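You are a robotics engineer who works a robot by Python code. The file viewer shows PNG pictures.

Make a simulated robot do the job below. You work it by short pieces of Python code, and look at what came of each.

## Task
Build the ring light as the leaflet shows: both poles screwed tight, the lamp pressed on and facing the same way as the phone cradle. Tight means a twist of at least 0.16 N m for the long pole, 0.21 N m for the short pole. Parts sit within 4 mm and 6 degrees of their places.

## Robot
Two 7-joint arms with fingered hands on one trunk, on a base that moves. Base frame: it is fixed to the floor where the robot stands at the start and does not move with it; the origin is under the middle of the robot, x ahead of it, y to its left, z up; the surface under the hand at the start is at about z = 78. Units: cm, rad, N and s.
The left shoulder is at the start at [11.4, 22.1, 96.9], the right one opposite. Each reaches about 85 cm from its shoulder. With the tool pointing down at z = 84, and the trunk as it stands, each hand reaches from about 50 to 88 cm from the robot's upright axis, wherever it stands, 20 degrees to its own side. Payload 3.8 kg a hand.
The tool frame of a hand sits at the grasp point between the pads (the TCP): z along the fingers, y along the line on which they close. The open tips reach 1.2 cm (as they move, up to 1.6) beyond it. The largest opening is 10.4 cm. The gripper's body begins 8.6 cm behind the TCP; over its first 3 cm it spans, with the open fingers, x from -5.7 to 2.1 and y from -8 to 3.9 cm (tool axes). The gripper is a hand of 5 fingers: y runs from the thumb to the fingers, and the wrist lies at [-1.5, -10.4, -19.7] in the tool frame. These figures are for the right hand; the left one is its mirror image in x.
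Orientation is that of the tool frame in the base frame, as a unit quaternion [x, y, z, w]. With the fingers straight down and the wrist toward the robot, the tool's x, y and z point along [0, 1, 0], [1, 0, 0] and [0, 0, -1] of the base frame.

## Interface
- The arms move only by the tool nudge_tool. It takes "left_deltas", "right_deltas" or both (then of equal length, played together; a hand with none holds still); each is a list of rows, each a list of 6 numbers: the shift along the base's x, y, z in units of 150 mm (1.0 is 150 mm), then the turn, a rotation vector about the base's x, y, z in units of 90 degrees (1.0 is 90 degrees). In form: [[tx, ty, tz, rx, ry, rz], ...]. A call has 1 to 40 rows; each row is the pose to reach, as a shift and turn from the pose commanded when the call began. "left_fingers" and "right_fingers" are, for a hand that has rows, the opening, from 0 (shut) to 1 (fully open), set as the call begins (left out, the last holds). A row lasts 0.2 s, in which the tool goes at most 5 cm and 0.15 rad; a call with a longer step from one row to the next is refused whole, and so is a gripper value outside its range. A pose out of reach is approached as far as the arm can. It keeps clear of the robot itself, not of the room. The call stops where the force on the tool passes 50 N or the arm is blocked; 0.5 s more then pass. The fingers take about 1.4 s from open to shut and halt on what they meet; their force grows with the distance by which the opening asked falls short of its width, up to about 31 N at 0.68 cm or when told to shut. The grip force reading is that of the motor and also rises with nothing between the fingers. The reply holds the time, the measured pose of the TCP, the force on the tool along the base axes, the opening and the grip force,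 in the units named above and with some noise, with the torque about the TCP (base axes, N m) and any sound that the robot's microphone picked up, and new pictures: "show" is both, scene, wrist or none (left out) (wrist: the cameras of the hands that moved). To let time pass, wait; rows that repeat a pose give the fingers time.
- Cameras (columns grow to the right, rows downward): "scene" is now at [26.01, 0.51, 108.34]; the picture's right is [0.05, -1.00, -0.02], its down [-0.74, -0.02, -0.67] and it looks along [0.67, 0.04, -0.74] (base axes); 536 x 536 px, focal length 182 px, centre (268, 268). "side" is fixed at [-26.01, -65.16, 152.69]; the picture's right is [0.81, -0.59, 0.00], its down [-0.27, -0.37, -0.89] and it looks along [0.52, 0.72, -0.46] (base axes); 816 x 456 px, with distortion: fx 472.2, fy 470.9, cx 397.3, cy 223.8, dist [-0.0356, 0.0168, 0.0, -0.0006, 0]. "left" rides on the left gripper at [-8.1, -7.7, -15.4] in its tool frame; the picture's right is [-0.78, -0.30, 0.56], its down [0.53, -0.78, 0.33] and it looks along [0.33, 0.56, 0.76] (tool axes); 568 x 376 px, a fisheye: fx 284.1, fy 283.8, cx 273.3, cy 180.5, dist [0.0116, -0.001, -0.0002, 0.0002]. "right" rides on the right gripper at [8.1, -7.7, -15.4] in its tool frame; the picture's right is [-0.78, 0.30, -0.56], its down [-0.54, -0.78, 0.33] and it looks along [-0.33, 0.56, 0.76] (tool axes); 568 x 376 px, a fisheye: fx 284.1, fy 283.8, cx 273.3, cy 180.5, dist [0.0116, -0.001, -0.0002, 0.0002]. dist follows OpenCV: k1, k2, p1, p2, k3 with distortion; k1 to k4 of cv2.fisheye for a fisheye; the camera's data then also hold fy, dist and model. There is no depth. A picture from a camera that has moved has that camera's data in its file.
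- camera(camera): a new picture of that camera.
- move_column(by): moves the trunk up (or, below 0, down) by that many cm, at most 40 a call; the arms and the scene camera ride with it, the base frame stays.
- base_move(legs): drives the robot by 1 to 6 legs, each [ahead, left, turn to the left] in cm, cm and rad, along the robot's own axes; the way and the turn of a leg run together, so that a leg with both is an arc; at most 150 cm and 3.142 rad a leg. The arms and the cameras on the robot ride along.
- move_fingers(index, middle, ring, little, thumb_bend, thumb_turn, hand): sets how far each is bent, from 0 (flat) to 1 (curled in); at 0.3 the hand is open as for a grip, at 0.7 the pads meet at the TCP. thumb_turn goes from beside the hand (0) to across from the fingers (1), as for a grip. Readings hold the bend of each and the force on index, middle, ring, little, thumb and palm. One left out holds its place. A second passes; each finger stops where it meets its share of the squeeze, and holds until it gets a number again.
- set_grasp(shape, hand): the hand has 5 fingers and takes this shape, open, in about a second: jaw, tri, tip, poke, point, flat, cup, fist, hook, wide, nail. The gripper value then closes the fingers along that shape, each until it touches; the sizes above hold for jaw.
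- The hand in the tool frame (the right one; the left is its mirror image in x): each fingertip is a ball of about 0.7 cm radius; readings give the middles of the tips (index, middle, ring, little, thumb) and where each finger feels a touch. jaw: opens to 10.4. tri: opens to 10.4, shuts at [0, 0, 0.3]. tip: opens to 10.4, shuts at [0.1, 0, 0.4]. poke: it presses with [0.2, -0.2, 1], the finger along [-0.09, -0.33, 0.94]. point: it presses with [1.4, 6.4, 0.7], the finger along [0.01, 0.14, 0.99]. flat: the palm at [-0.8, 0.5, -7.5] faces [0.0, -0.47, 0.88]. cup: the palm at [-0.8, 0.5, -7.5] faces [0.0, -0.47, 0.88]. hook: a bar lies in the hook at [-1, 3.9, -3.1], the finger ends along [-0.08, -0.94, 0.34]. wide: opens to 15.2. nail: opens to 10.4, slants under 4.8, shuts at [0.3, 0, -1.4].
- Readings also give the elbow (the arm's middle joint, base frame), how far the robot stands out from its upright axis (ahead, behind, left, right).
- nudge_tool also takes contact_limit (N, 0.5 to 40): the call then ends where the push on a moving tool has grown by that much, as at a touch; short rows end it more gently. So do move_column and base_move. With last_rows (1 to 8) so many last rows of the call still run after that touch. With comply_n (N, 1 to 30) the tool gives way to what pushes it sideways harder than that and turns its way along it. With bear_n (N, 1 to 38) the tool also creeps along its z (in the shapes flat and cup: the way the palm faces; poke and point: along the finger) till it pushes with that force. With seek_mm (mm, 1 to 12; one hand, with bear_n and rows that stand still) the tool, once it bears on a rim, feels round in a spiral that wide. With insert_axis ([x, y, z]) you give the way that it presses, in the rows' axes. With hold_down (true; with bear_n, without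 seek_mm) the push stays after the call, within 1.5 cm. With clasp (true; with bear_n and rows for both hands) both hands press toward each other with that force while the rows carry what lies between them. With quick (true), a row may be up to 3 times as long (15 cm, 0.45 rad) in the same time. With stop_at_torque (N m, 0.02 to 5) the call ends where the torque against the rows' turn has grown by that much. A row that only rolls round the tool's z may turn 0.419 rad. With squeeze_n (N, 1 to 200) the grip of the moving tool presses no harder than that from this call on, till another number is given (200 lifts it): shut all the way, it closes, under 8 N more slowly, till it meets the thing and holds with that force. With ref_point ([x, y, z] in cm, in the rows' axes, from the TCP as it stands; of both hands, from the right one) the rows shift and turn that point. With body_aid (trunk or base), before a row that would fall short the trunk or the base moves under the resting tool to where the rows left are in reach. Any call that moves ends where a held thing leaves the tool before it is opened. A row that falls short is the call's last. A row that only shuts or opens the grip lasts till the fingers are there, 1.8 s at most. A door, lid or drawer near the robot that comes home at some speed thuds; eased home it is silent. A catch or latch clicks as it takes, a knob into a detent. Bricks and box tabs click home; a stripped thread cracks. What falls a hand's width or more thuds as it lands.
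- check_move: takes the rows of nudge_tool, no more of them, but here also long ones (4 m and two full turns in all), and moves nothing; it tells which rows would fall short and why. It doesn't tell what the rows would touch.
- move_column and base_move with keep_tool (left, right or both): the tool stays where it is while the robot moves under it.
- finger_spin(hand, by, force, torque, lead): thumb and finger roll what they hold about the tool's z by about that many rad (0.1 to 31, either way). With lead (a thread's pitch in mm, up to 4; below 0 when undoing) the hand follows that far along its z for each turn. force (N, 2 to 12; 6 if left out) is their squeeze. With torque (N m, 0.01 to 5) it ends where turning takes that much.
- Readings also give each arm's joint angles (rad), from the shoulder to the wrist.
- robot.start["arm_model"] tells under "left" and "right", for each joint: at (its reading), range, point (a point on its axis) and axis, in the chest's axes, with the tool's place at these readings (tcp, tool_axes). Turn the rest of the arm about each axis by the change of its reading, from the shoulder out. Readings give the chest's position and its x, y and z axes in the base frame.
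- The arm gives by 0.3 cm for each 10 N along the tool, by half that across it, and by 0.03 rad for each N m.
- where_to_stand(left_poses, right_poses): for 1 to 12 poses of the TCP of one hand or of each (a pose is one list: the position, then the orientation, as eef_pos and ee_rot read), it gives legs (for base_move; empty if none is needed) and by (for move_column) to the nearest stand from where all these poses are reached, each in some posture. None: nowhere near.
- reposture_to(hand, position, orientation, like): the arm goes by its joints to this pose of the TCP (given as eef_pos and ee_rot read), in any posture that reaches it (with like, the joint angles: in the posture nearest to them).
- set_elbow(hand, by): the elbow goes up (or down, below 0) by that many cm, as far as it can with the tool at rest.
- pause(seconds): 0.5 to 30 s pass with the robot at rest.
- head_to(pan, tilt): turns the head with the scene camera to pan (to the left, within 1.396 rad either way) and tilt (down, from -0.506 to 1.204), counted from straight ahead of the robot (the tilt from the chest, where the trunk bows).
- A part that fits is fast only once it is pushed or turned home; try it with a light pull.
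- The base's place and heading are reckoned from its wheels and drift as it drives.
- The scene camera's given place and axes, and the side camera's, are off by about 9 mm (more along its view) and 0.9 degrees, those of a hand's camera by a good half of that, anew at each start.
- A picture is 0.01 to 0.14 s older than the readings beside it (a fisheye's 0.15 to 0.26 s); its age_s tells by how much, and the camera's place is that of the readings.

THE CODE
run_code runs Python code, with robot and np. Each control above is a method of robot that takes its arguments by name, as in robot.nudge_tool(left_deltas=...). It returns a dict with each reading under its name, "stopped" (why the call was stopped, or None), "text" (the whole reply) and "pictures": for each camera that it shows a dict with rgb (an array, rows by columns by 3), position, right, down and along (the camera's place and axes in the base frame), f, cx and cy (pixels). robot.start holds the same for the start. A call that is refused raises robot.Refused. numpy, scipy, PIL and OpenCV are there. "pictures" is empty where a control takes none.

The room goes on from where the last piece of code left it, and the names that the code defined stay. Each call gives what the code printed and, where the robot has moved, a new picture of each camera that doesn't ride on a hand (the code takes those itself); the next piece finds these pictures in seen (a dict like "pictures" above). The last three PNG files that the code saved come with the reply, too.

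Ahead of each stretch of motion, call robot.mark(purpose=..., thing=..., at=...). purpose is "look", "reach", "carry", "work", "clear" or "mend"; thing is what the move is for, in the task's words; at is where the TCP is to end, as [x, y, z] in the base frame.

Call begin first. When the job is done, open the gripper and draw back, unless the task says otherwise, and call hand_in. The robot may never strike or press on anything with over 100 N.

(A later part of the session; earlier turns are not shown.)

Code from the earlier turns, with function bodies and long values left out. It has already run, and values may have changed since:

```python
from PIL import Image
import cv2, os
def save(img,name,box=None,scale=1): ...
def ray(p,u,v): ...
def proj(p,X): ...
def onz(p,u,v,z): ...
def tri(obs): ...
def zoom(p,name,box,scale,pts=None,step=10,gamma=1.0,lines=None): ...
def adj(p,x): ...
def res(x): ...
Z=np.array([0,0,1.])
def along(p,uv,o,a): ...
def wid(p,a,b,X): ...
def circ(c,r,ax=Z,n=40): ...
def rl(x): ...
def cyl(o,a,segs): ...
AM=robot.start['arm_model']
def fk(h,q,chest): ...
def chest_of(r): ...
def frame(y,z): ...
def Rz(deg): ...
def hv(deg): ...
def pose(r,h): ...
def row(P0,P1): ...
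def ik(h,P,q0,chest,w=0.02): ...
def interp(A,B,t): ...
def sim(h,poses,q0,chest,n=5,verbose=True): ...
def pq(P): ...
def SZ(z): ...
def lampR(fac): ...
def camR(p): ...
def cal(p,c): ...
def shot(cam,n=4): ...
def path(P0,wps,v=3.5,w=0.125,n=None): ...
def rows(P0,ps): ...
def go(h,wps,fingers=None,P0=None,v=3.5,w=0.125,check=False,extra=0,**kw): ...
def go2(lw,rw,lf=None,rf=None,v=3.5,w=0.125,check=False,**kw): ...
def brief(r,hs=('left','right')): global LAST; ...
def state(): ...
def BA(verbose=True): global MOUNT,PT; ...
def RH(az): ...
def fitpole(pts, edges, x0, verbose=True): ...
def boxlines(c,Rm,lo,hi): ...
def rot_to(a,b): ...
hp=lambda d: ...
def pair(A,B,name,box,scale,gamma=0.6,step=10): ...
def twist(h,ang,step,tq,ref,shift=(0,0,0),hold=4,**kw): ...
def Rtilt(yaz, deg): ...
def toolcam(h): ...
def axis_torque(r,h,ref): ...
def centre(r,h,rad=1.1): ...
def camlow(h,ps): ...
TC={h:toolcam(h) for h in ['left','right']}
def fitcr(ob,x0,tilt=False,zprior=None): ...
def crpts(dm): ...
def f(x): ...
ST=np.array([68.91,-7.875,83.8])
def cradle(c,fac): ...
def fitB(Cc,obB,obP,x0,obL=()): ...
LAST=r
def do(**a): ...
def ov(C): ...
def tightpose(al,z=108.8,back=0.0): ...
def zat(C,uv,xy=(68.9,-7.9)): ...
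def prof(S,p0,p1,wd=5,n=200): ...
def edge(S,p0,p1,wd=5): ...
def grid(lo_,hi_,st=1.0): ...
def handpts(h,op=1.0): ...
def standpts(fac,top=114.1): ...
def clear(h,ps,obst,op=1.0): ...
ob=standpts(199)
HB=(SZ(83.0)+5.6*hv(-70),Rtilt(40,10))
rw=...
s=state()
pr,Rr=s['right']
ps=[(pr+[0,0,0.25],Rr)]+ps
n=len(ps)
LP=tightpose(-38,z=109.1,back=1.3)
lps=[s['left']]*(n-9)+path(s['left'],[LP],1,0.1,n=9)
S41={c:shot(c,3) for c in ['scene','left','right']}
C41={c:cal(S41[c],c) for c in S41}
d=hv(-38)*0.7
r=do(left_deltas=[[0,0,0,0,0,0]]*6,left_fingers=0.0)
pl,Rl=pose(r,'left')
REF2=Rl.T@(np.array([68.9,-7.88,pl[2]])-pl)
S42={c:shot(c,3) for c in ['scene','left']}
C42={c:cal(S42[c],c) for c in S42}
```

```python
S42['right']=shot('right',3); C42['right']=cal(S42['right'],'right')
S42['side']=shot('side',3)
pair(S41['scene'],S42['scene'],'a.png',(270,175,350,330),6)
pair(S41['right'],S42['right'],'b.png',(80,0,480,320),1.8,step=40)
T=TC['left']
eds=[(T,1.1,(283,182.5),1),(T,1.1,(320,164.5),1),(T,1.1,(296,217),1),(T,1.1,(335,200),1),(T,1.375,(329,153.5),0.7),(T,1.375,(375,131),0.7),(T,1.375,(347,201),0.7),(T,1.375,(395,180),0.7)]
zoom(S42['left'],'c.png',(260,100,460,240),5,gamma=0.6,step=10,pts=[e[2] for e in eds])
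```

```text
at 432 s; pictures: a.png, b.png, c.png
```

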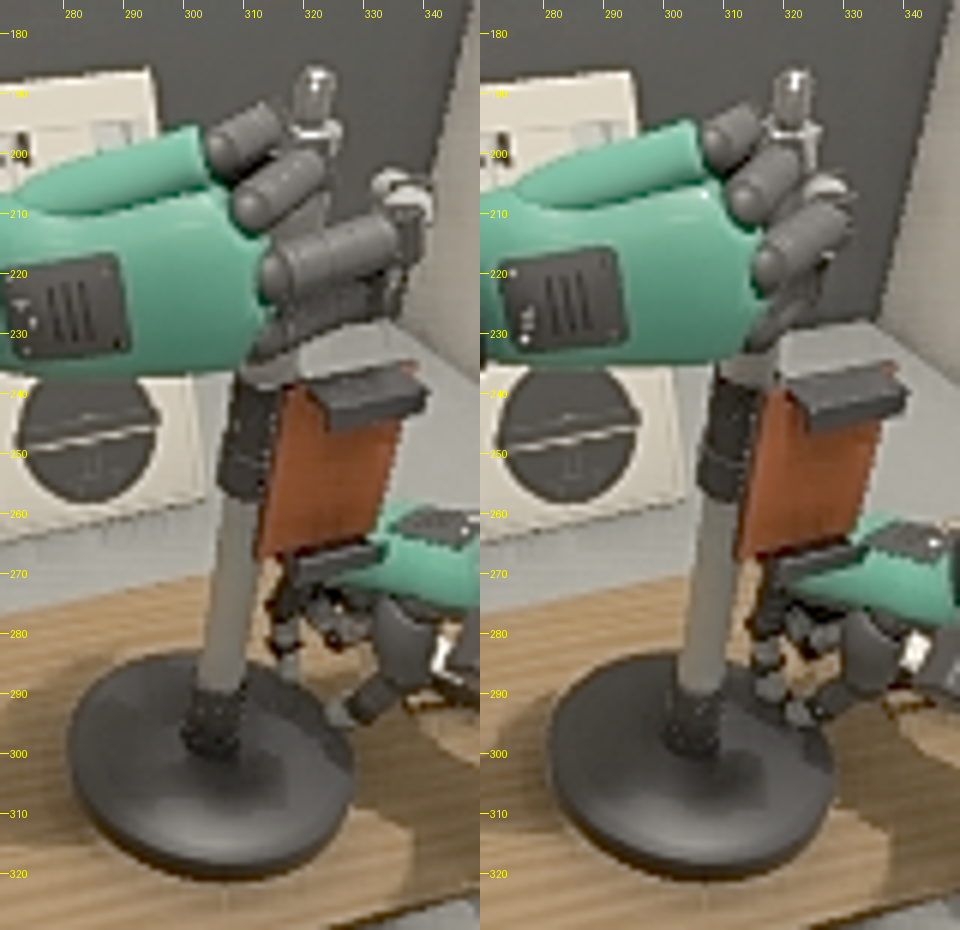

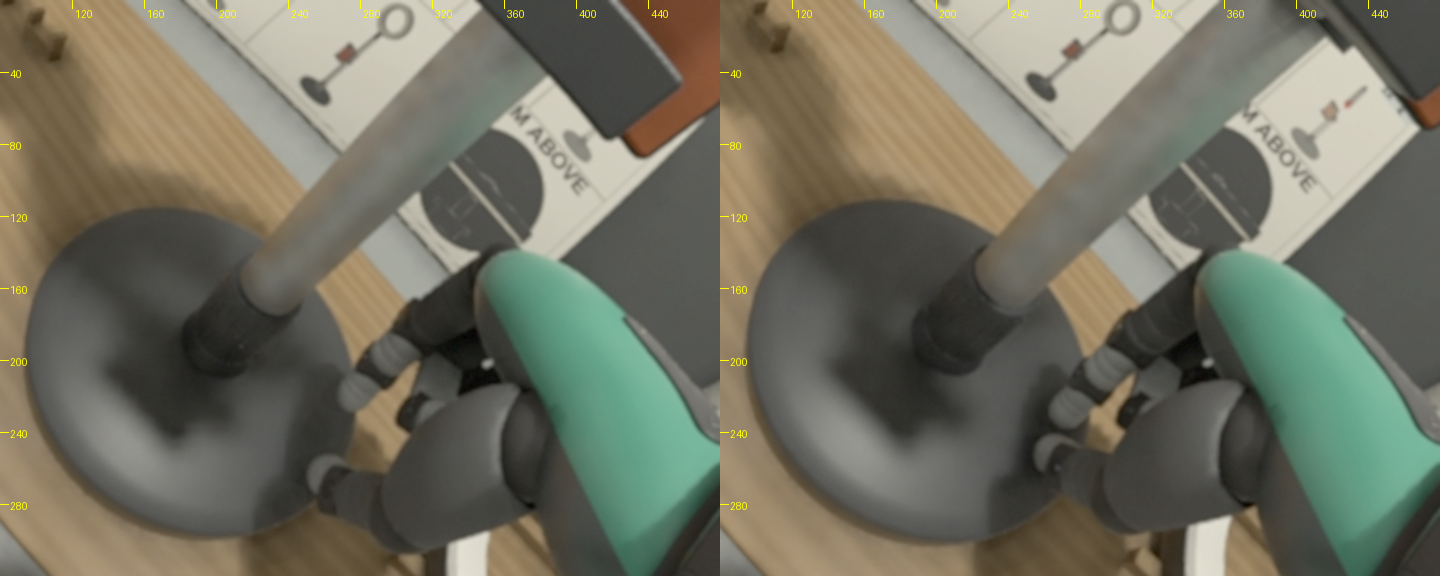

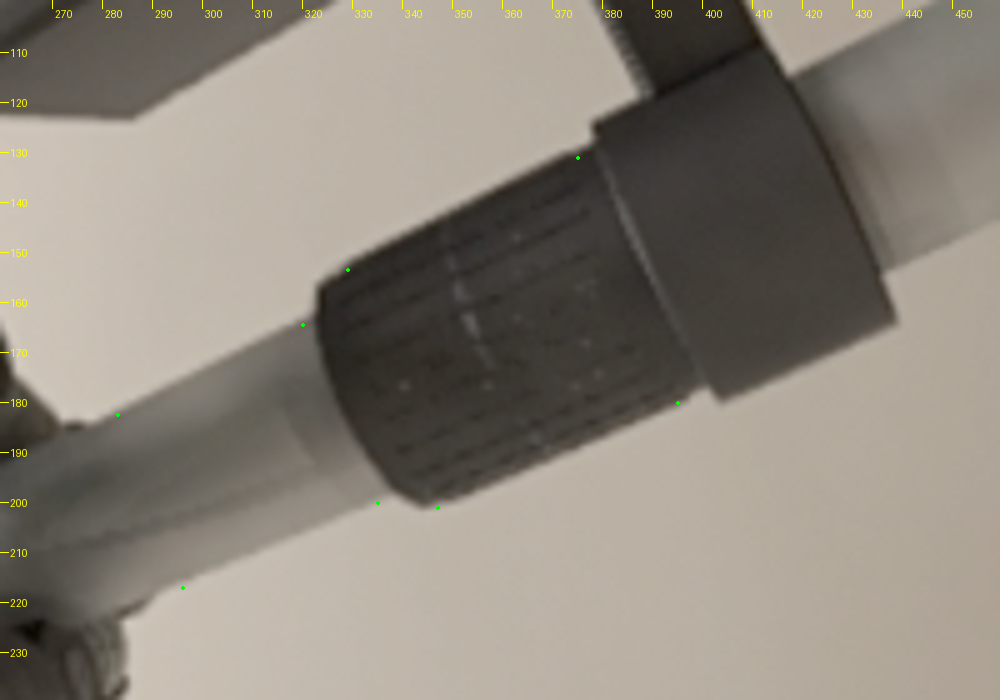

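```python
robot.mark(purpose='work',thing='short pole',at=[float(x) for x in tightpose(-70,109.0,0.2)[0]])
REF3=np.array([0.12,0.25,-2.08])
r=twist('left',0.6,0.03,0.30,REF3,shift=tuple(0.15*hv(-38)),bear_n=6,insert_axis=[0,0,-1])
print('axis torque',axis_torque(r,'left',REF3), r['right_wrist_force'],r['right_torque'])
S43={c:shot(c,3) for c in ['scene','left','right']}; C43={c:cal(S43[c],c) for c in S43}
pair(S42['left'],S43['left'],'a.png',(220,60,460,240),3,step=20)
pair(S42['scene'],S43['scene'],'b.png',(270,175,350,330),6)
```

```text
t 436.7 stopped None
left [69.65, -9.72, 108.86] [0.582, -0.342, 0.552, 0.49] F [3.7, -3.6, 5.7] T [0.11, 0.1, 0.1] gap 0.03 grip 31.1 
   ff [18.4, 6.7, 0.0, 0.0, 16.4, 0.1] q [1.555, 0.251, -1.194, 0.85, -0.197, 1.346, 0.161] elbow [44.35, 26.87, 104.61]
   + left_mean force : [3.02, -3.66, 5.69]
   + left_touch : [[-0.87, 1.02, -1.82], [1.0, 1.3, -1.26], None, None, [-0.12, -0.93, -2.01]]
   + right_mean force : [1.14, 1.74, 14.92]
   + right_still pressing with : 14
   + right_touch : [None, None, None, None, [0.41, -1.31, 1.23]]
   + left joints allow a turn about the tool's z of : [2.967, -2.618]
turned [ 0.    -0.007 -0.594] [[-0.82, 0.4, 0.32], [0.85, 0.01, 0.17], [2.56, -0.48, -6.5], [3.67, -0.46, -7.1], [0.08, -0.42, -0.01]]
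axis torque 0.1265863135577296 [0.8, 1.6, 14.0] [0.0, 0.13, 0.02]
at 437 s; pictures: scene, side, a.png, b.png
```

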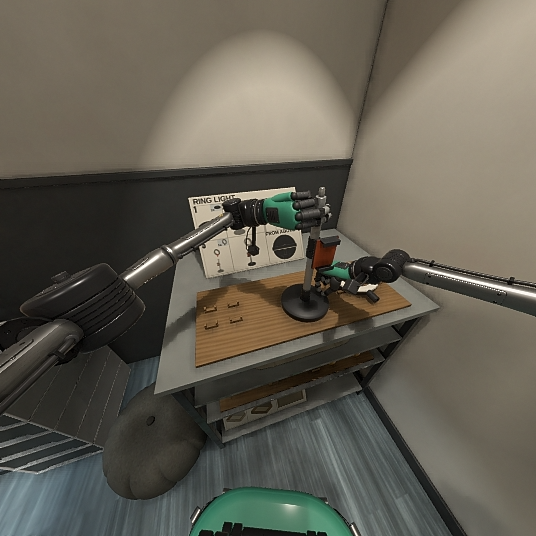

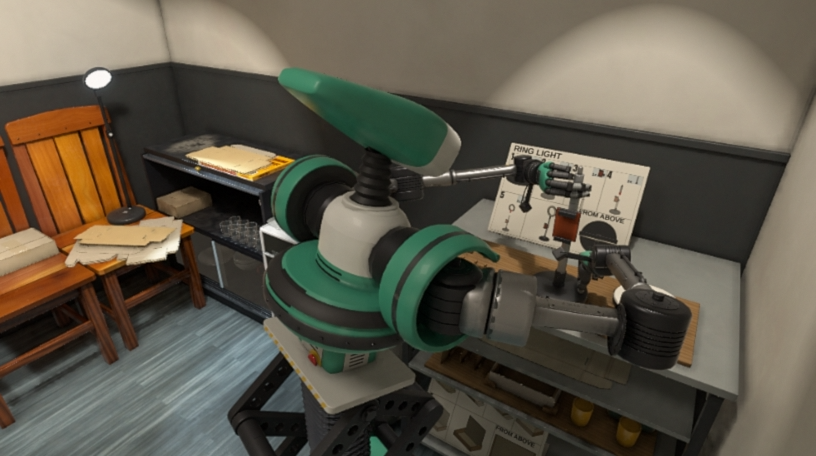

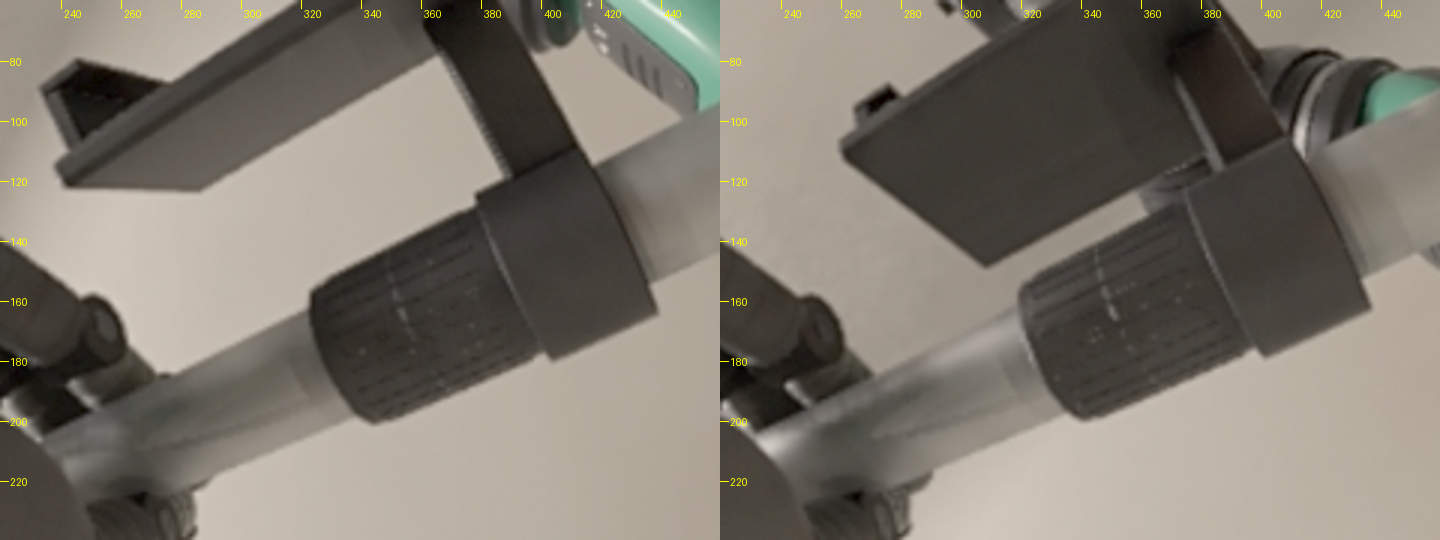

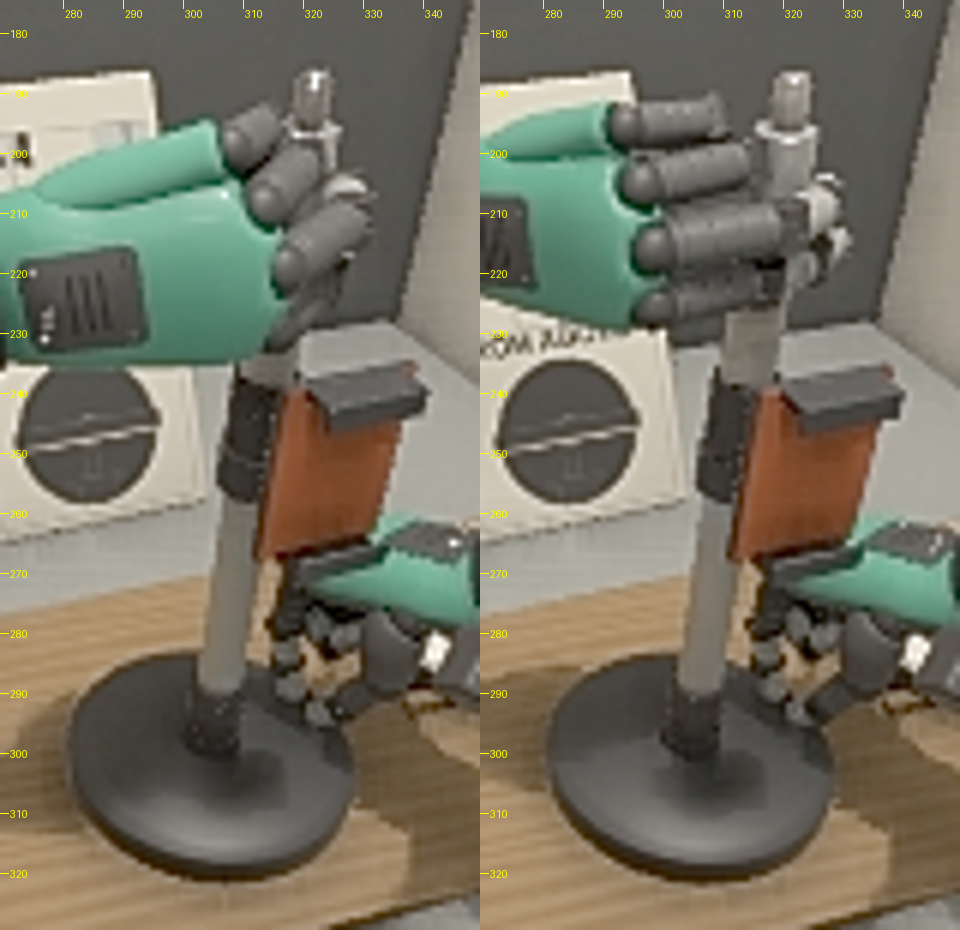

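```python
s=state(); pl,Rl=s['left']
def about(P,deg,c=np.array([68.9,-7.88,0])):
    Q=Rz(deg); return (c+Q@(P[0]-c),Q@P[1])
ps=[about(s['left'],-d) for d in range(3,40,3)]
print(robot.check_move(left_deltas=rows(s['left'],ps))['text'])
q=sim('left',ps[::2],LAST['left_joint angles'],chest_of(LAST))
print(AM['left']['range'])
print(clear('left',ps[::2],np.concatenate([ob[np.linalg.norm(ob[:,:2]-ST[:2],axis=1)>2],handpts('right',1)@HB[1].T+HB[0]]),2.2))
```

```text
left hand would fall short: row 5, 6, 7, 8, 9, 10, 11, 12, 13 (row 5: the arm is stretched; short by 0.1 cm and 0.087 rad; no clear posture reaches the last pose from here; it does with the base 10.0 cm ahead and 0.0 to the left and the trunk moved by -15.0; with body_aid the robot looks for a place from which the rows are in reach)
left fingertips at the last pose, as now bent (base frame): [[67.6, -9.8, 107.9], [68.4, -9.8, 109.5], [71.6, -3.8, 110.4], [72.1, -3.2, 111.5], [68.6, -9.8, 108.5]]
   [ 69.6  -9.8 108.9] q [ 1.59  0.2  -1.23  0.74 -0.16  1.44  0.14] err 0.00 worst 0.00 elbow [ 45.  25. 105.] wrist [ 75.  12. 107.]
   [ 69.4  -9.8 108.9] q [ 1.66  0.   -1.27  0.36 -0.13  1.72  0.13] err 0.02 worst 0.02 elbow [ 45.  19. 107.] wrist [ 77.  11. 107.]
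   [ 69.1  -9.9 108.9] q [ 1.68 -0.09 -1.19  0.2  -0.2   1.86  0.15] err 1.53 worst 1.53 elbow [ 45.  17. 108.] wrist [ 77.  11. 107.]
   [ 68.9  -9.9 108.9] q [ 1.67 -0.1  -1.13  0.19 -0.26  1.93  0.17] err 3.19 worst 3.19 elbow [ 44.  17. 108.] wrist [ 77.  10. 107.]
   [ 68.7  -9.9 108.9] q [ 1.67 -0.11 -1.09  0.19 -0.29  1.99  0.19] err 4.83 worst 4.83 elbow [ 44.  16. 108.] wrist [ 77.  10. 107.]
   [ 68.5  -9.8 108.9] q [ 1.69 -0.07 -1.38  0.27 -0.01  2.01  0.18] err 6.48 worst 6.48 elbow [ 45.  17. 108.] wrist [ 76.   9. 107.]
   [ 68.3  -9.8 108.9] q [ 1.68 -0.04 -1.38  0.36 -0.    2.01  0.2 ] err 8.24 worst 8.24 elbow [ 45.  18. 108.] wrist [ 76.   8. 107.]
[[-1.15192, 2.96706], [-0.40143, 2.56563], [-2.56563, 2.56563], [0.03491, 2.51327], [-2.86234, 2.86234], [-2.00713, 2.00713], [-3.00197, 3.00197]]
[(1.8, [-2, 4, -5]), (2.0, [-2, 4, -5]), (2.1, [-2, 4, -3]), (2.2, [-2, 4, -3]), (2.2, [-2, 4, -2]), (2.3, [-2, 4, -2]), (2.4, [-2, 4, -2])]
at 437 s; pictures: scene, side
```

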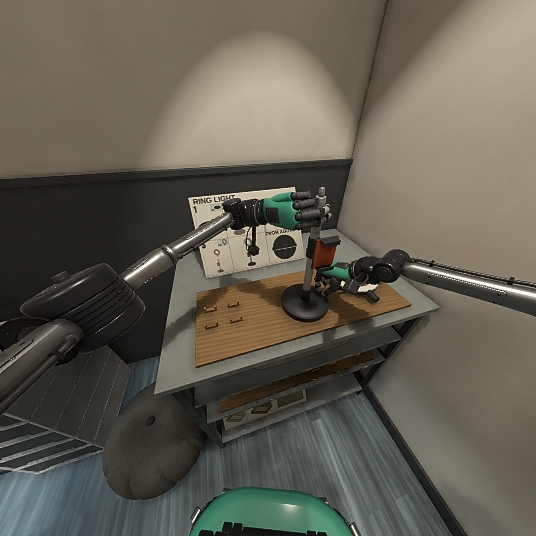

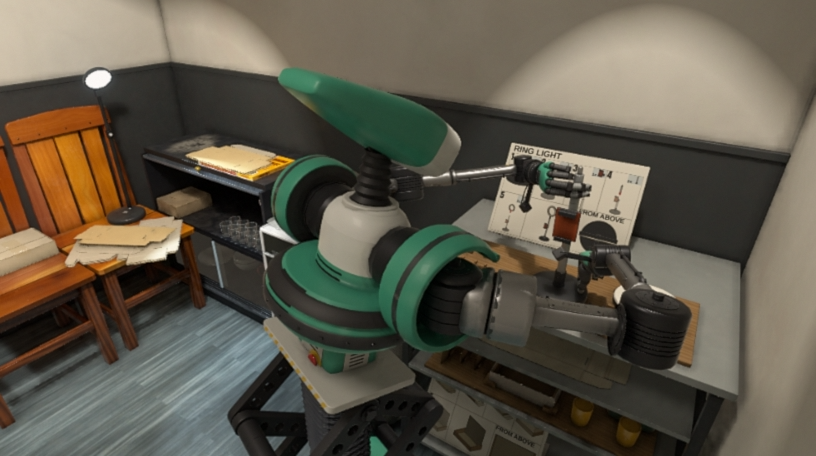

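```python
s=state()
robot.mark(purpose='work',thing='short pole',at=[float(x) for x in tightpose(-34,109.1,0.55)[0]])
ps=[interp(s['left'],tightpose(-72,109.1,0.55),t) for t in (0.3,0.8)]+[tightpose(al,109.1,0.55) for al in (-70.5,-67,-61.5,-55,-48.5,-42.5,-37.5,-34.8,-34)]
r=do(left_deltas=rows(s['left'],ps),left_fingers=0.36)
if r is not None and r['stopped'] is None and 'left_touch' not in r:
    d=hv(-34)*0.3
    r=do(left_deltas=[[0,0,0,0,0,0]]*2+[[float(d[0]*t/15),float(d[1]*t/15),0,0,0,0] for t in (0.5,1,1,1)],left_fingers=0.0)
    print(r['left_fingertips'],r['right_wrist_force'])
    pl,Rl=pose(r,'left'); REF2=Rl.T@(np.array([68.9,-7.88,pl[2]])-pl); print(REF2, axis_torque(r,'left',REF2))
S44={c:shot(c,3) for c in ['scene','left']}
pair(S43['left'],S44['left'],'a.png',(220,60,460,240),3,step=20)
```

```text
t 439.2 stopped None
left [70.42, -8.43, 108.88] [0.665, -0.135, 0.678, 0.284] F [0.7, 0.1, 0.2] T [0.03, -0.04, 0.01] gap 3.84 grip 0.2 
   ff [0.1, 0.1, 0.0, 0.0, 0.0, 0.0] q [1.395, 0.609, -1.183, 1.681, -0.298, 0.251, 0.162] elbow [39.87, 36.73, 101.32]
   + right_still pressing with : 14
   + right_touch : [None, None, None, None, [0.38, -1.31, 1.16]]
   + left joints allow a turn about the tool's z of : [1.571, -1.571]
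t 442.2 stopped None
left [70.81, -8.5, 108.85] [0.664, -0.136, 0.678, 0.284] F [0.2, -0.7, 1.2] T [0.05, 0.01, -0.06] gap 0.12 grip 30.9 
   ff [14.1, 7.0, 0.0, 0.0, 31.7, 0.0] q [1.398, 0.602, -1.185, 1.667, -0.298, 0.262, 0.162] elbow [40.61, 36.37, 101.2]
   + left_mean force : [1.17, -1.38, 1.68]
   + left_touch : [[-0.92, 1.31, -1.7], [0.81, 1.35, -1.18], None, None, [0.02, -0.32, -0.74]]
   + right_mean force : [0.16, 1.5, 12.92]
   + right_still pressing with : 14
   + right_touch : [None, None, None, None, [0.44, -1.31, 1.19]]
   + left joints allow a turn about the tool's z of : [1.571, -1.571]
[[-0.81, 0.48, 0.28], [0.85, 0.2, 0.24], [2.52, -0.58, -6.39], [3.65, -0.7, -6.88], [-0.01, -0.36, 0.12]] [0.8, 1.5, 11.3]
[ 0.044  0.584 -1.921] -0.07910399999999995
at 442 s; pictures: scene, side, a.png
```

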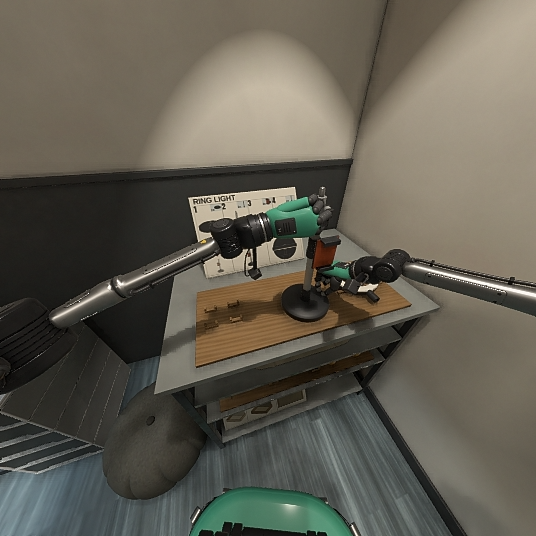

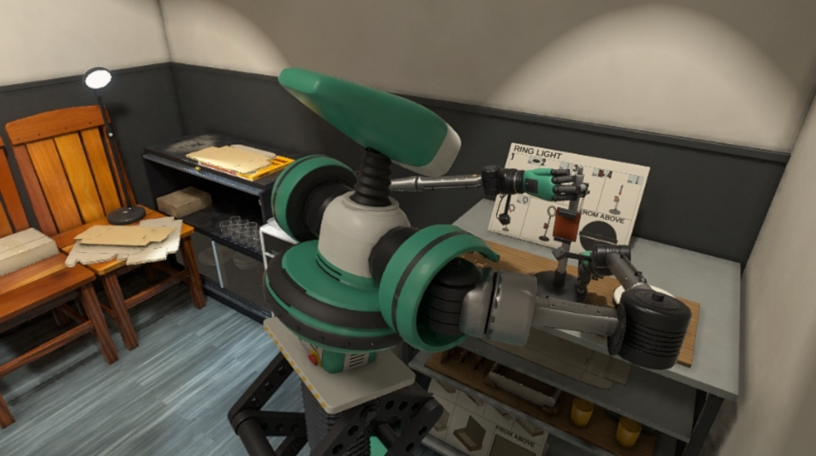

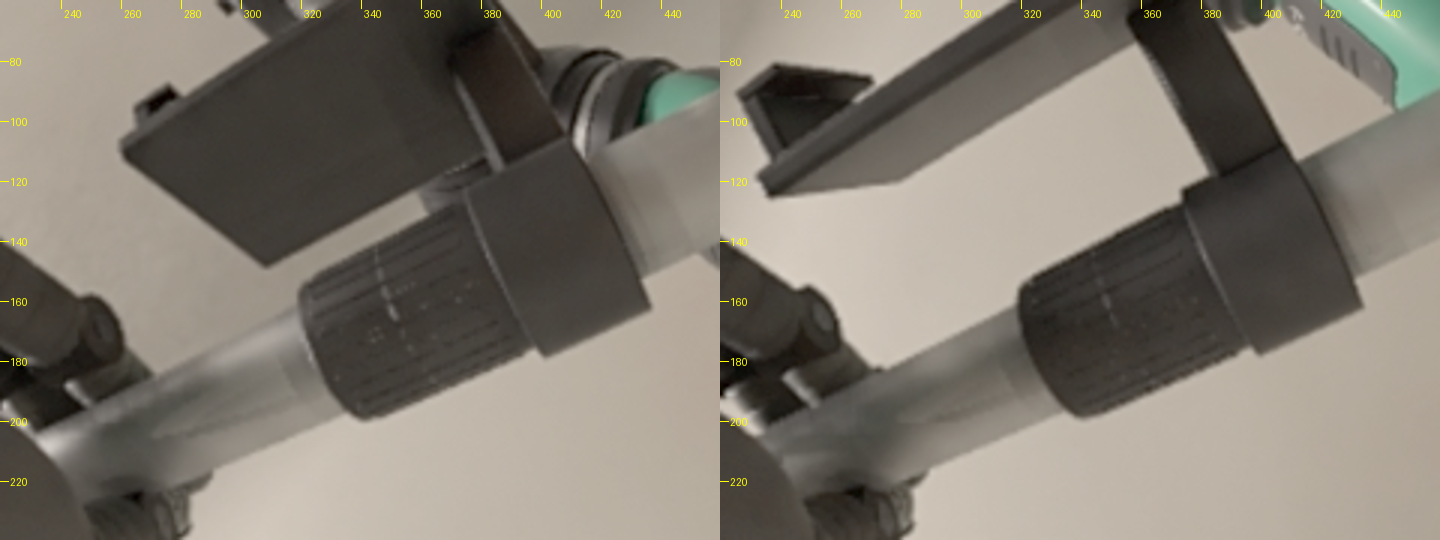

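```python
def strip(Ss,name,box,scale,gain=3.0,off=20):
    ims=[]
    for S in Ss:
        a=np.clip((S['rgb'].astype(float)-off)*gain,0,255).astype(np.uint8)
        zoom(a,'t1.png',box,scale); ims.append(Image.open('t1.png').copy())
    os.remove('t1.png'); im=Image.new('RGB',(sum(i.width for i in ims),ims[0].height)); x=0
    for i in ims: im.paste(i,(x,0)); x+=i.width
    im.save(name)
strip([S42['left'],S43['left'],S44['left']],'a.png',(315,120,405,205),5.5,gain=4,off=15)
```

```text
at 442 s; pictures: a.png
```

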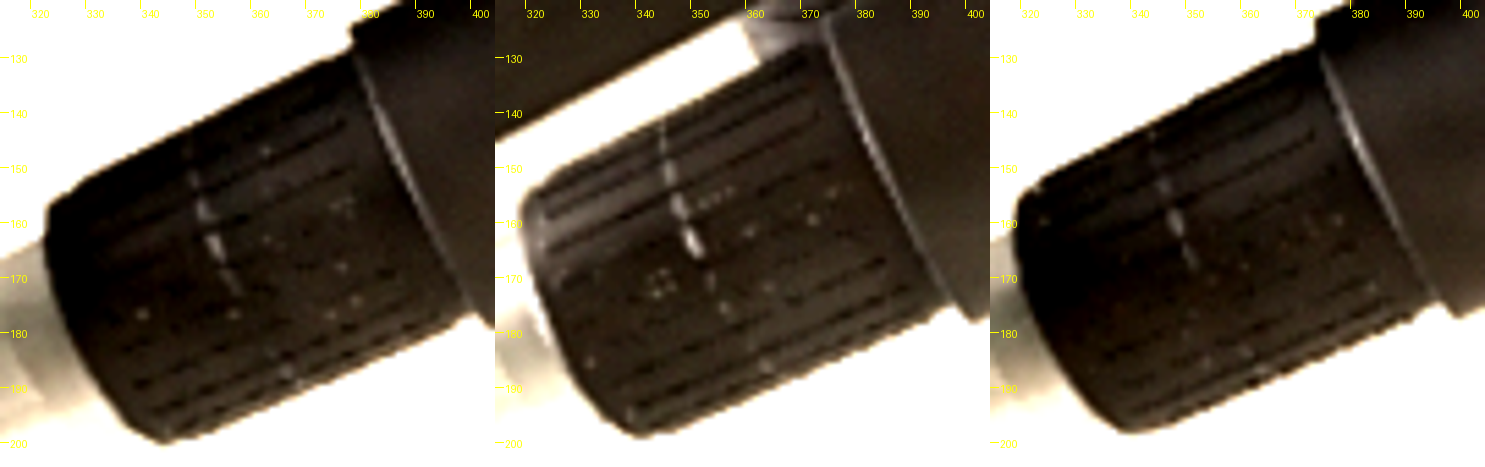

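```python
robot.mark(purpose='work',thing='short pole',at=[float(x) for x in tightpose(-76,108.9,0.2)[0]])
REF3=np.array([0.08,0.45,-2.05])
r=twist('left',0.36,0.03,0.34,REF3,shift=tuple(0.12*hv(-50)),hold=2,bear_n=6,insert_axis=[0,0,-1])
tq=axis_torque(r,'left',REF3); print('axis torque',tq, r['right_wrist_force'],r['right_torque'])
```

```text
t 445.7 stopped None
left [70.35, -9.33, 108.75] [0.629, -0.252, 0.618, 0.4] F [1.9, -1.2, 6.9] T [0.08, 0.08, 0.12] gap 0.03 grip 31.2 
   ff [14.4, 7.2, 3.8, 0.0, 16.5, 0.1] q [1.45, 0.464, -1.164, 1.299, -0.25, 0.841, 0.164] elbow [42.16, 32.52, 102.0]
   + left_mean force : [2.03, -1.68, 5.43]
   + left_touch : [[-0.86, 1.36, -1.85], [0.96, 1.43, -1.43], [2.9, 0.74, -3.6], None, [-0.01, -0.7, -2.03]]
   + right_mean force : [0.62, 0.66, 14.93]
   + right_still pressing with : 14
   + right_touch : [None, None, None, None, [0.39, -1.32, 1.15]]
   + left joints allow a turn about the tool's z of : [2.967, -2.094]
turned [-0.    -0.002 -0.357] [[-0.81, 0.48, 0.28], [1.05, 0.11, 0.21], [2.53, -0.49, -6.48], [3.67, -0.51, -7.12], [0.04, -0.21, 0.04]]
axis torque 0.12330751787639013 [1.3, 0.7, 14.7] [-0.05, 0.14, 0.03]
at 446 s; pictures: scene, side
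```

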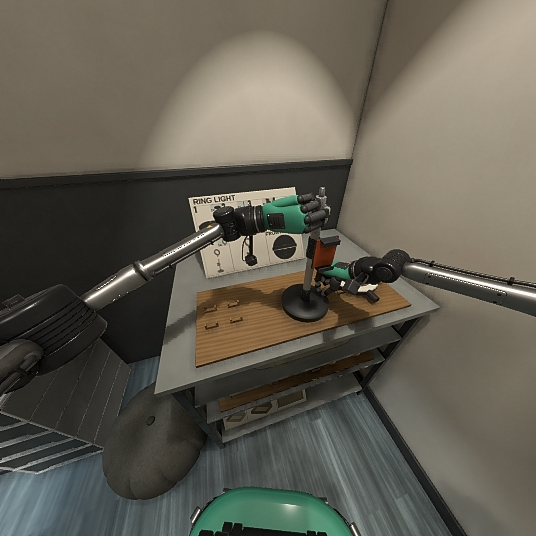

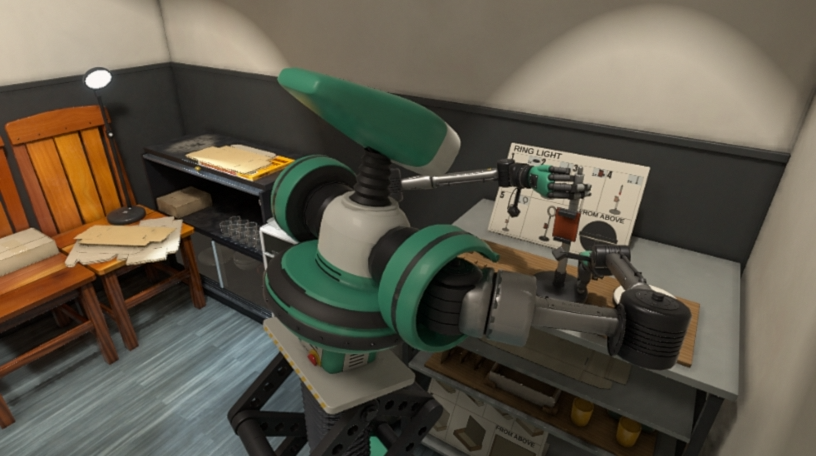

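```python
r=twist('left',0.42,0.03,0.18,REF3,shift=tuple(0.06*hv(-45)),hold=2,bear_n=4,insert_axis=[0,0,-1])
tq=axis_torque(r,'left',REF3); print('axis torque',tq, r['right_wrist_force'],r['right_torque'])
S45={c:shot(c,3) for c in ['scene','left','right']}
pair(S42['right'],S45['right'],'b.png',(80,0,480,320),1.8,step=40)
```

```text
t 449.5 stopped None
left [69.73, -9.84, 108.68] [0.56, -0.376, 0.522, 0.521] F [-0.8, -2.3, 3.8] T [-0.13, -0.21, 0.2] gap 0.0 grip 31.0 
   ff [10.7, 4.9, 10.3, 0.0, 14.6, 0.0] q [1.618, 0.059, -1.18, 0.482, -0.218, 1.627, 0.15] elbow [45.04, 21.09, 106.12]
   + left_mean force : [-0.74, -1.02, 3.68]
   + left_touch : [[-0.79, 1.18, -1.84], [0.98, 1.54, -1.56], [2.83, 1.35, -3.12], None, [-0.13, -0.71, -1.99]]
   + right_mean force : [0.18, 1.02, 14.15]
   + right_still pressing with : 14
   + right_touch : [None, None, None, None, [0.32, -1.38, 1.17]]
   + left joints allow a turn about the tool's z of : [3.142, -5.585]
turned [-0.006 -0.003 -0.42 ] [[-0.71, 0.44, 0.26], [0.88, -0.02, 0.21], [2.61, -0.41, -6.44], [3.67, -0.51, -7.12], [-0.04, -0.26, 0.15]]
axis torque 0.17735017616160162 [0.7, 1.3, 14.1] [-0.05, 0.13, -0.05]
at 450 s; pictures: scene, side, b.png
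```

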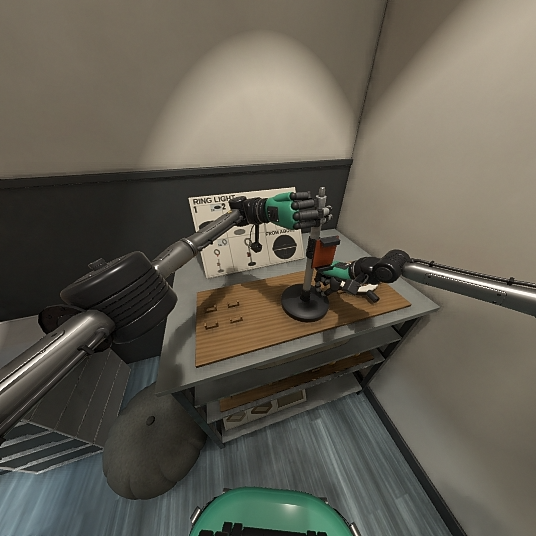

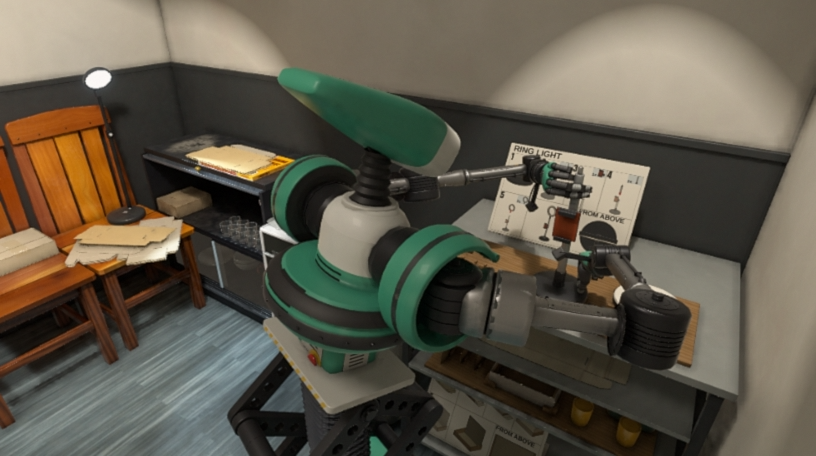

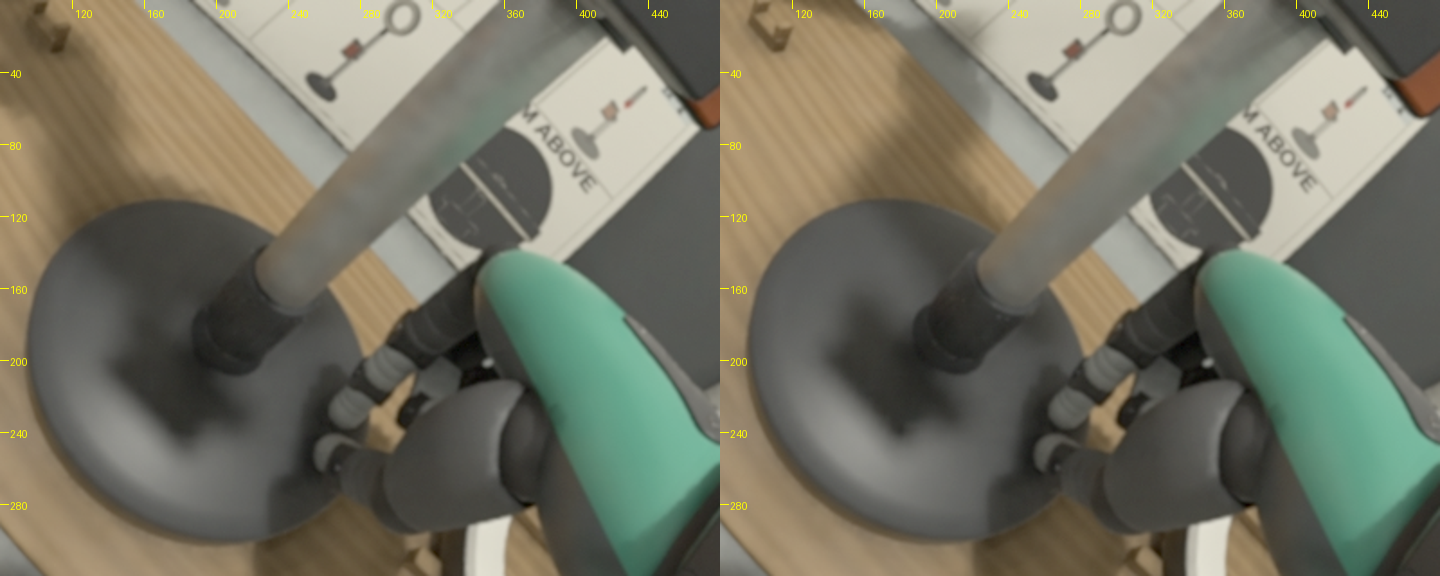

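```python
def regrip():
    global r
    s=state()
    robot.mark(purpose='work',thing='short pole',at=[float(x) for x in tightpose(-34,109.1,0.55)[0]])
    al0=np.degrees(np.arctan2(s['left'][1][1,2],s['left'][1][0,2]))
    P1=tightpose(al0,109.1,0.55)
    ps=[interp(s['left'],P1,t) for t in (0.4,0.9)]+[tightpose(al0+(-34-al0)*t,109.1,0.55) for t in (0.04,0.13,0.27,0.42,0.57,0.72,0.86,0.96,1)]
    r=do(left_deltas=rows(s['left'],ps),left_fingers=0.36)
    if r is not None and r['stopped'] is None and 'left_touch' not in r:
        d=hv(-34)*0.3
        r=do(left_deltas=[[0,0,0,0,0,0]]*2+[[float(d[0]*t/15),float(d[1]*t/15),0,0,0,0] for t in (0.5,1,1,1)],left_fingers=0.0)
        print(r['left_fingertips'],r['right_wrist_force'])
        pl,Rl=pose(r,'left'); REF2=Rl.T@(np.array([68.9,-7.88,pl[2]])-pl); print(REF2, axis_torque(r,'left',REF2))
regrip()
```

```text
t 452.2 stopped None
left [70.63, -8.52, 108.97] [0.665, -0.134, 0.677, 0.284] F [-0.3, 0.5, 0.7] T [0.05, -0.03, 0.01] gap 3.72 grip 0.2 
   ff [0.1, 0.0, 0.0, 0.0, 0.0, 0.1] q [1.391, 0.604, -1.173, 1.676, -0.339, 0.255, 0.204] elbow [39.93, 36.39, 101.38]
   + right_still pressing with : 14
   + right_touch : [None, None, None, None, [0.44, -1.27, 1.23]]
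   + left joints allow a turn about the tool's z of : [1.571, -1.571]
t 454.8 stopped None
left [70.87, -8.67, 109.03] [0.667, -0.136, 0.675, 0.285] F [0.3, -1.1, 1.4] T [0.06, 0.02, -0.02] gap 0.08 grip 31.2 
   ff [17.1, 8.2, 0.0, 0.1, 35.4, 0.0] q [1.395, 0.595, -1.176, 1.662, -0.337, 0.262, 0.206] elbow [40.12, 36.17, 101.25]
   + left_mean force : [0.91, -0.1, 1.47]
   + left_touch : [[-1.06, 1.2, -1.7], [1.02, 1.5, -1.41], None, None, [-0.23, -0.81, -1.96]]
   + right_mean force : [0.22, 1.35, 13.87]
   + right_still pressing with : 14
   + right_touch : [None, None, None, None, [0.3, -1.29, 1.26]]
   + left joints allow a turn about the tool's z of : [1.571, -1.571]
[[-0.96, 0.51, 0.32], [0.94, 0.11, 0.21], [2.49, -0.59, -6.31], [3.64, -0.7, -6.82], [-0.1, -0.34, 0.01]] [0.5, 1.1, 13.5]
[ 0.058  0.483 -2.066] -0.014780999999999996
at 455 s; pictures: scene, side
```

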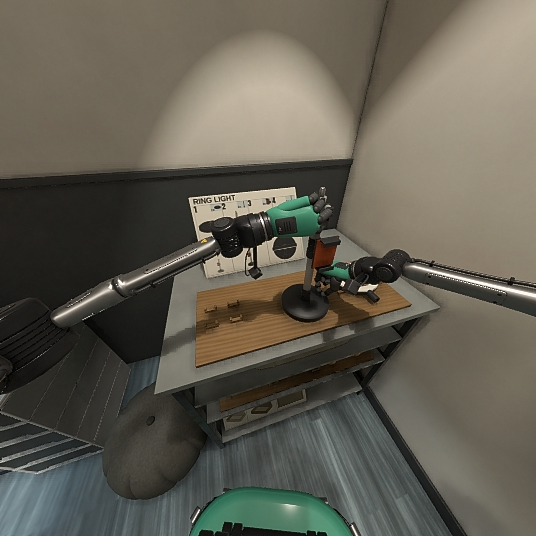

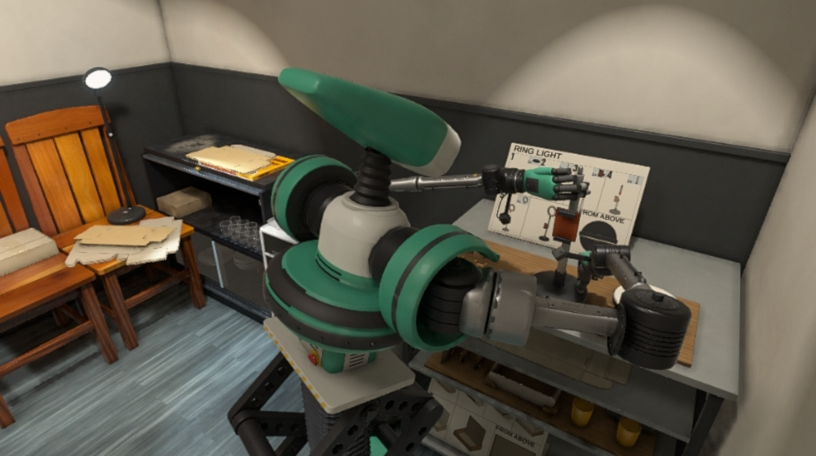

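```python
robot.mark(purpose='work',thing='short pole',at=[float(x) for x in tightpose(-78,108.9,0.2)[0]])
REF3=np.array([0.08,0.45,-2.1])
r=twist('left',0.78,0.03,0.32,REF3,shift=tuple(0.08*hv(-30)),hold=2,bear_n=3,insert_axis=[0,0,-1])
tq=axis_torque(r,'left',REF3); print('axis torque',tq, r['right_wrist_force'],r['right_torque'])
S46={c:shot(c,3) for c in ['scene','left','right']}
pair(S45['right'],S46['right'],'b.png',(80,0,480,320),1.8,step=40)
```

```text
t 462.9 stopped None
left [69.81, -9.99, 108.84] [0.561, -0.377, 0.523, 0.519] F [-0.3, -1.3, 4.4] T [-0.13, -0.27, 0.28] gap 0.08 grip 30.9 
   ff [14.1, 4.7, 12.0, 0.0, 17.2, 0.0] q [1.613, 0.065, -1.155, 0.499, -0.244, 1.616, 0.161] elbow [44.89, 21.44, 106.1]
   + left_mean force : [-0.11, -1.62, 2.55]
   + left_touch : [[-0.93, 1.15, -1.9], [1.07, 1.46, -1.62], [2.93, 1.31, -3.08], None, [-0.14, -0.79, -2.0]]
   + right_mean force : [-1.44, 1.37, 14.53]
   + right_still pressing with : 14
   + right_touch : [None, None, None, None, [0.29, -1.4, 1.21]]
   + left joints allow a turn about the tool's z of : [3.142, -5.585]
turned [-0.006 -0.014 -0.772] [[-0.77, 0.24, 0.21], [1.0, 0.01, 0.21], [2.51, -0.34, -6.33], [3.72, -0.53, -7.12], [0.03, -0.34, -0.01]]
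axis torque 0.264343661696041 [-0.7, 0.8, 12.8] [-0.03, 0.14, -0.06]
at 463 s; pictures: scene, side, b.png
```

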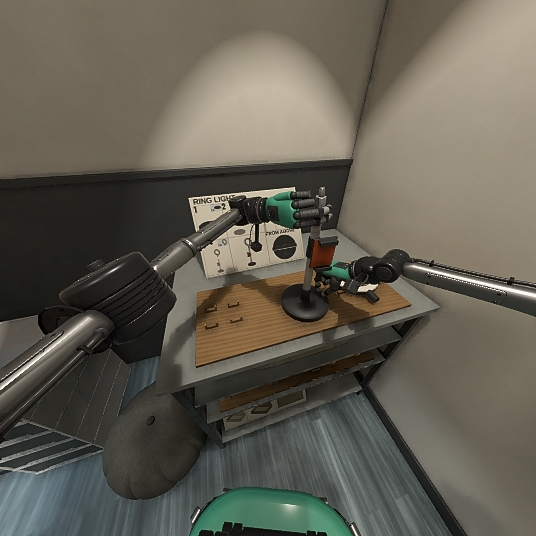

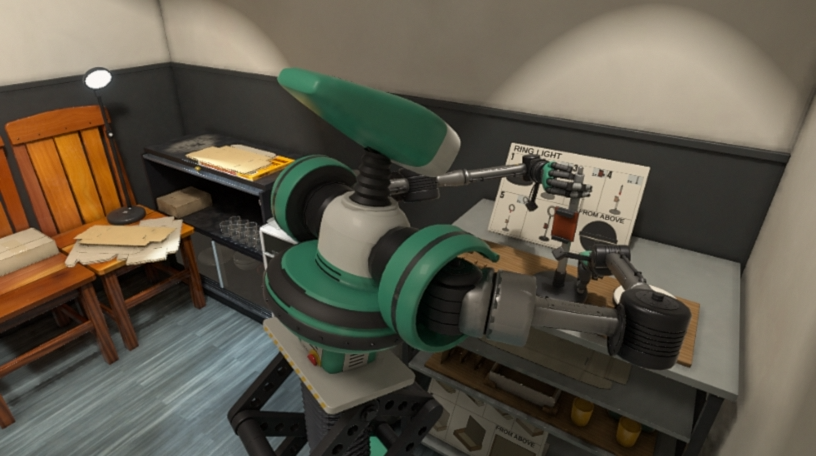

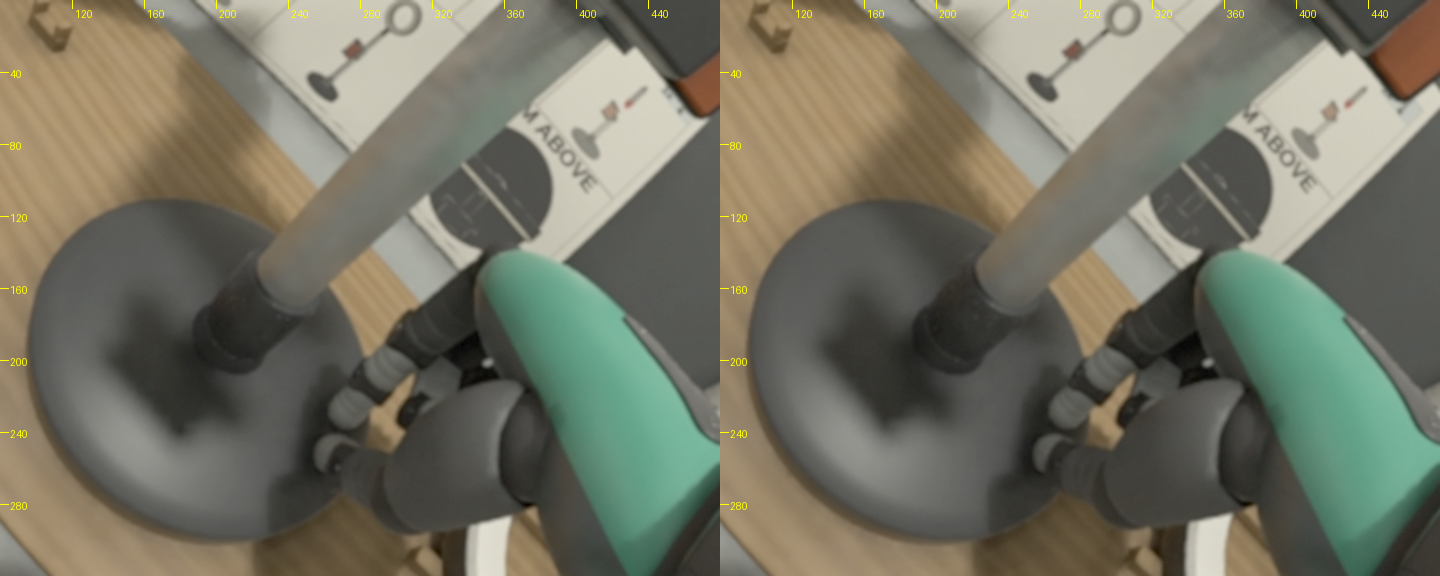

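```python
Ts=[];Fs=[]
for i in range(12):
    q_=robot.camera(camera='left')
    if 'left_torque' not in q_: print(q_.keys()); break
    Ts.append(q_['left_torque']); Fs.append(q_['left_wrist_force'])
if Ts:
    Tm=np.mean(Ts,0); Fm=np.mean(Fs,0); rr=pose(LAST,'left')[1]@REF3/100
    print(np.array(Ts)[:,2],Tm,Fm,'axis',Tm[2]-np.cross(rr,Fm)[2],q_['time_s'])
```

```text
dict_keys(['stopped', 'text', 'taken', 'pictures'])
at 463 s; pictures: none, as the robot has not moved
```

```python
r=robot.pause(seconds=0.5); brief(r,('left',)); print('axis torque',axis_torque(r,'left',REF3))
```

```text
t 463.4 stopped None
left [69.82, -9.99, 108.84] [0.561, -0.377, 0.523, 0.519] F [0.3, -0.8, 2.9] T [-0.13, -0.25, 0.29] gap 0.08 grip 30.6 
   ff [14.1, 4.6, 12.2, 0.1, 17.1, 0.0] q [1.613, 0.065, -1.155, 0.499, -0.244, 1.616, 0.161] elbow [44.89, 21.44, 106.1]
   + left_mean force : [-0.71, -1.2, 3.16]
   + left_touch : [[-0.97, 1.2, -1.92], [1.17, 1.41, -1.64], [2.89, 1.24, -3.15], None, [-0.09, -0.8, -2.04]]
   + right_mean force : [-0.87, 1.51, 12.74]
   + right_still pressing with : 14
   + right_touch : [None, None, None, None, [0.3, -1.32, 1.18]]
axis torque 0.26594830615960147
at 463 s; pictures: scene, side
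```

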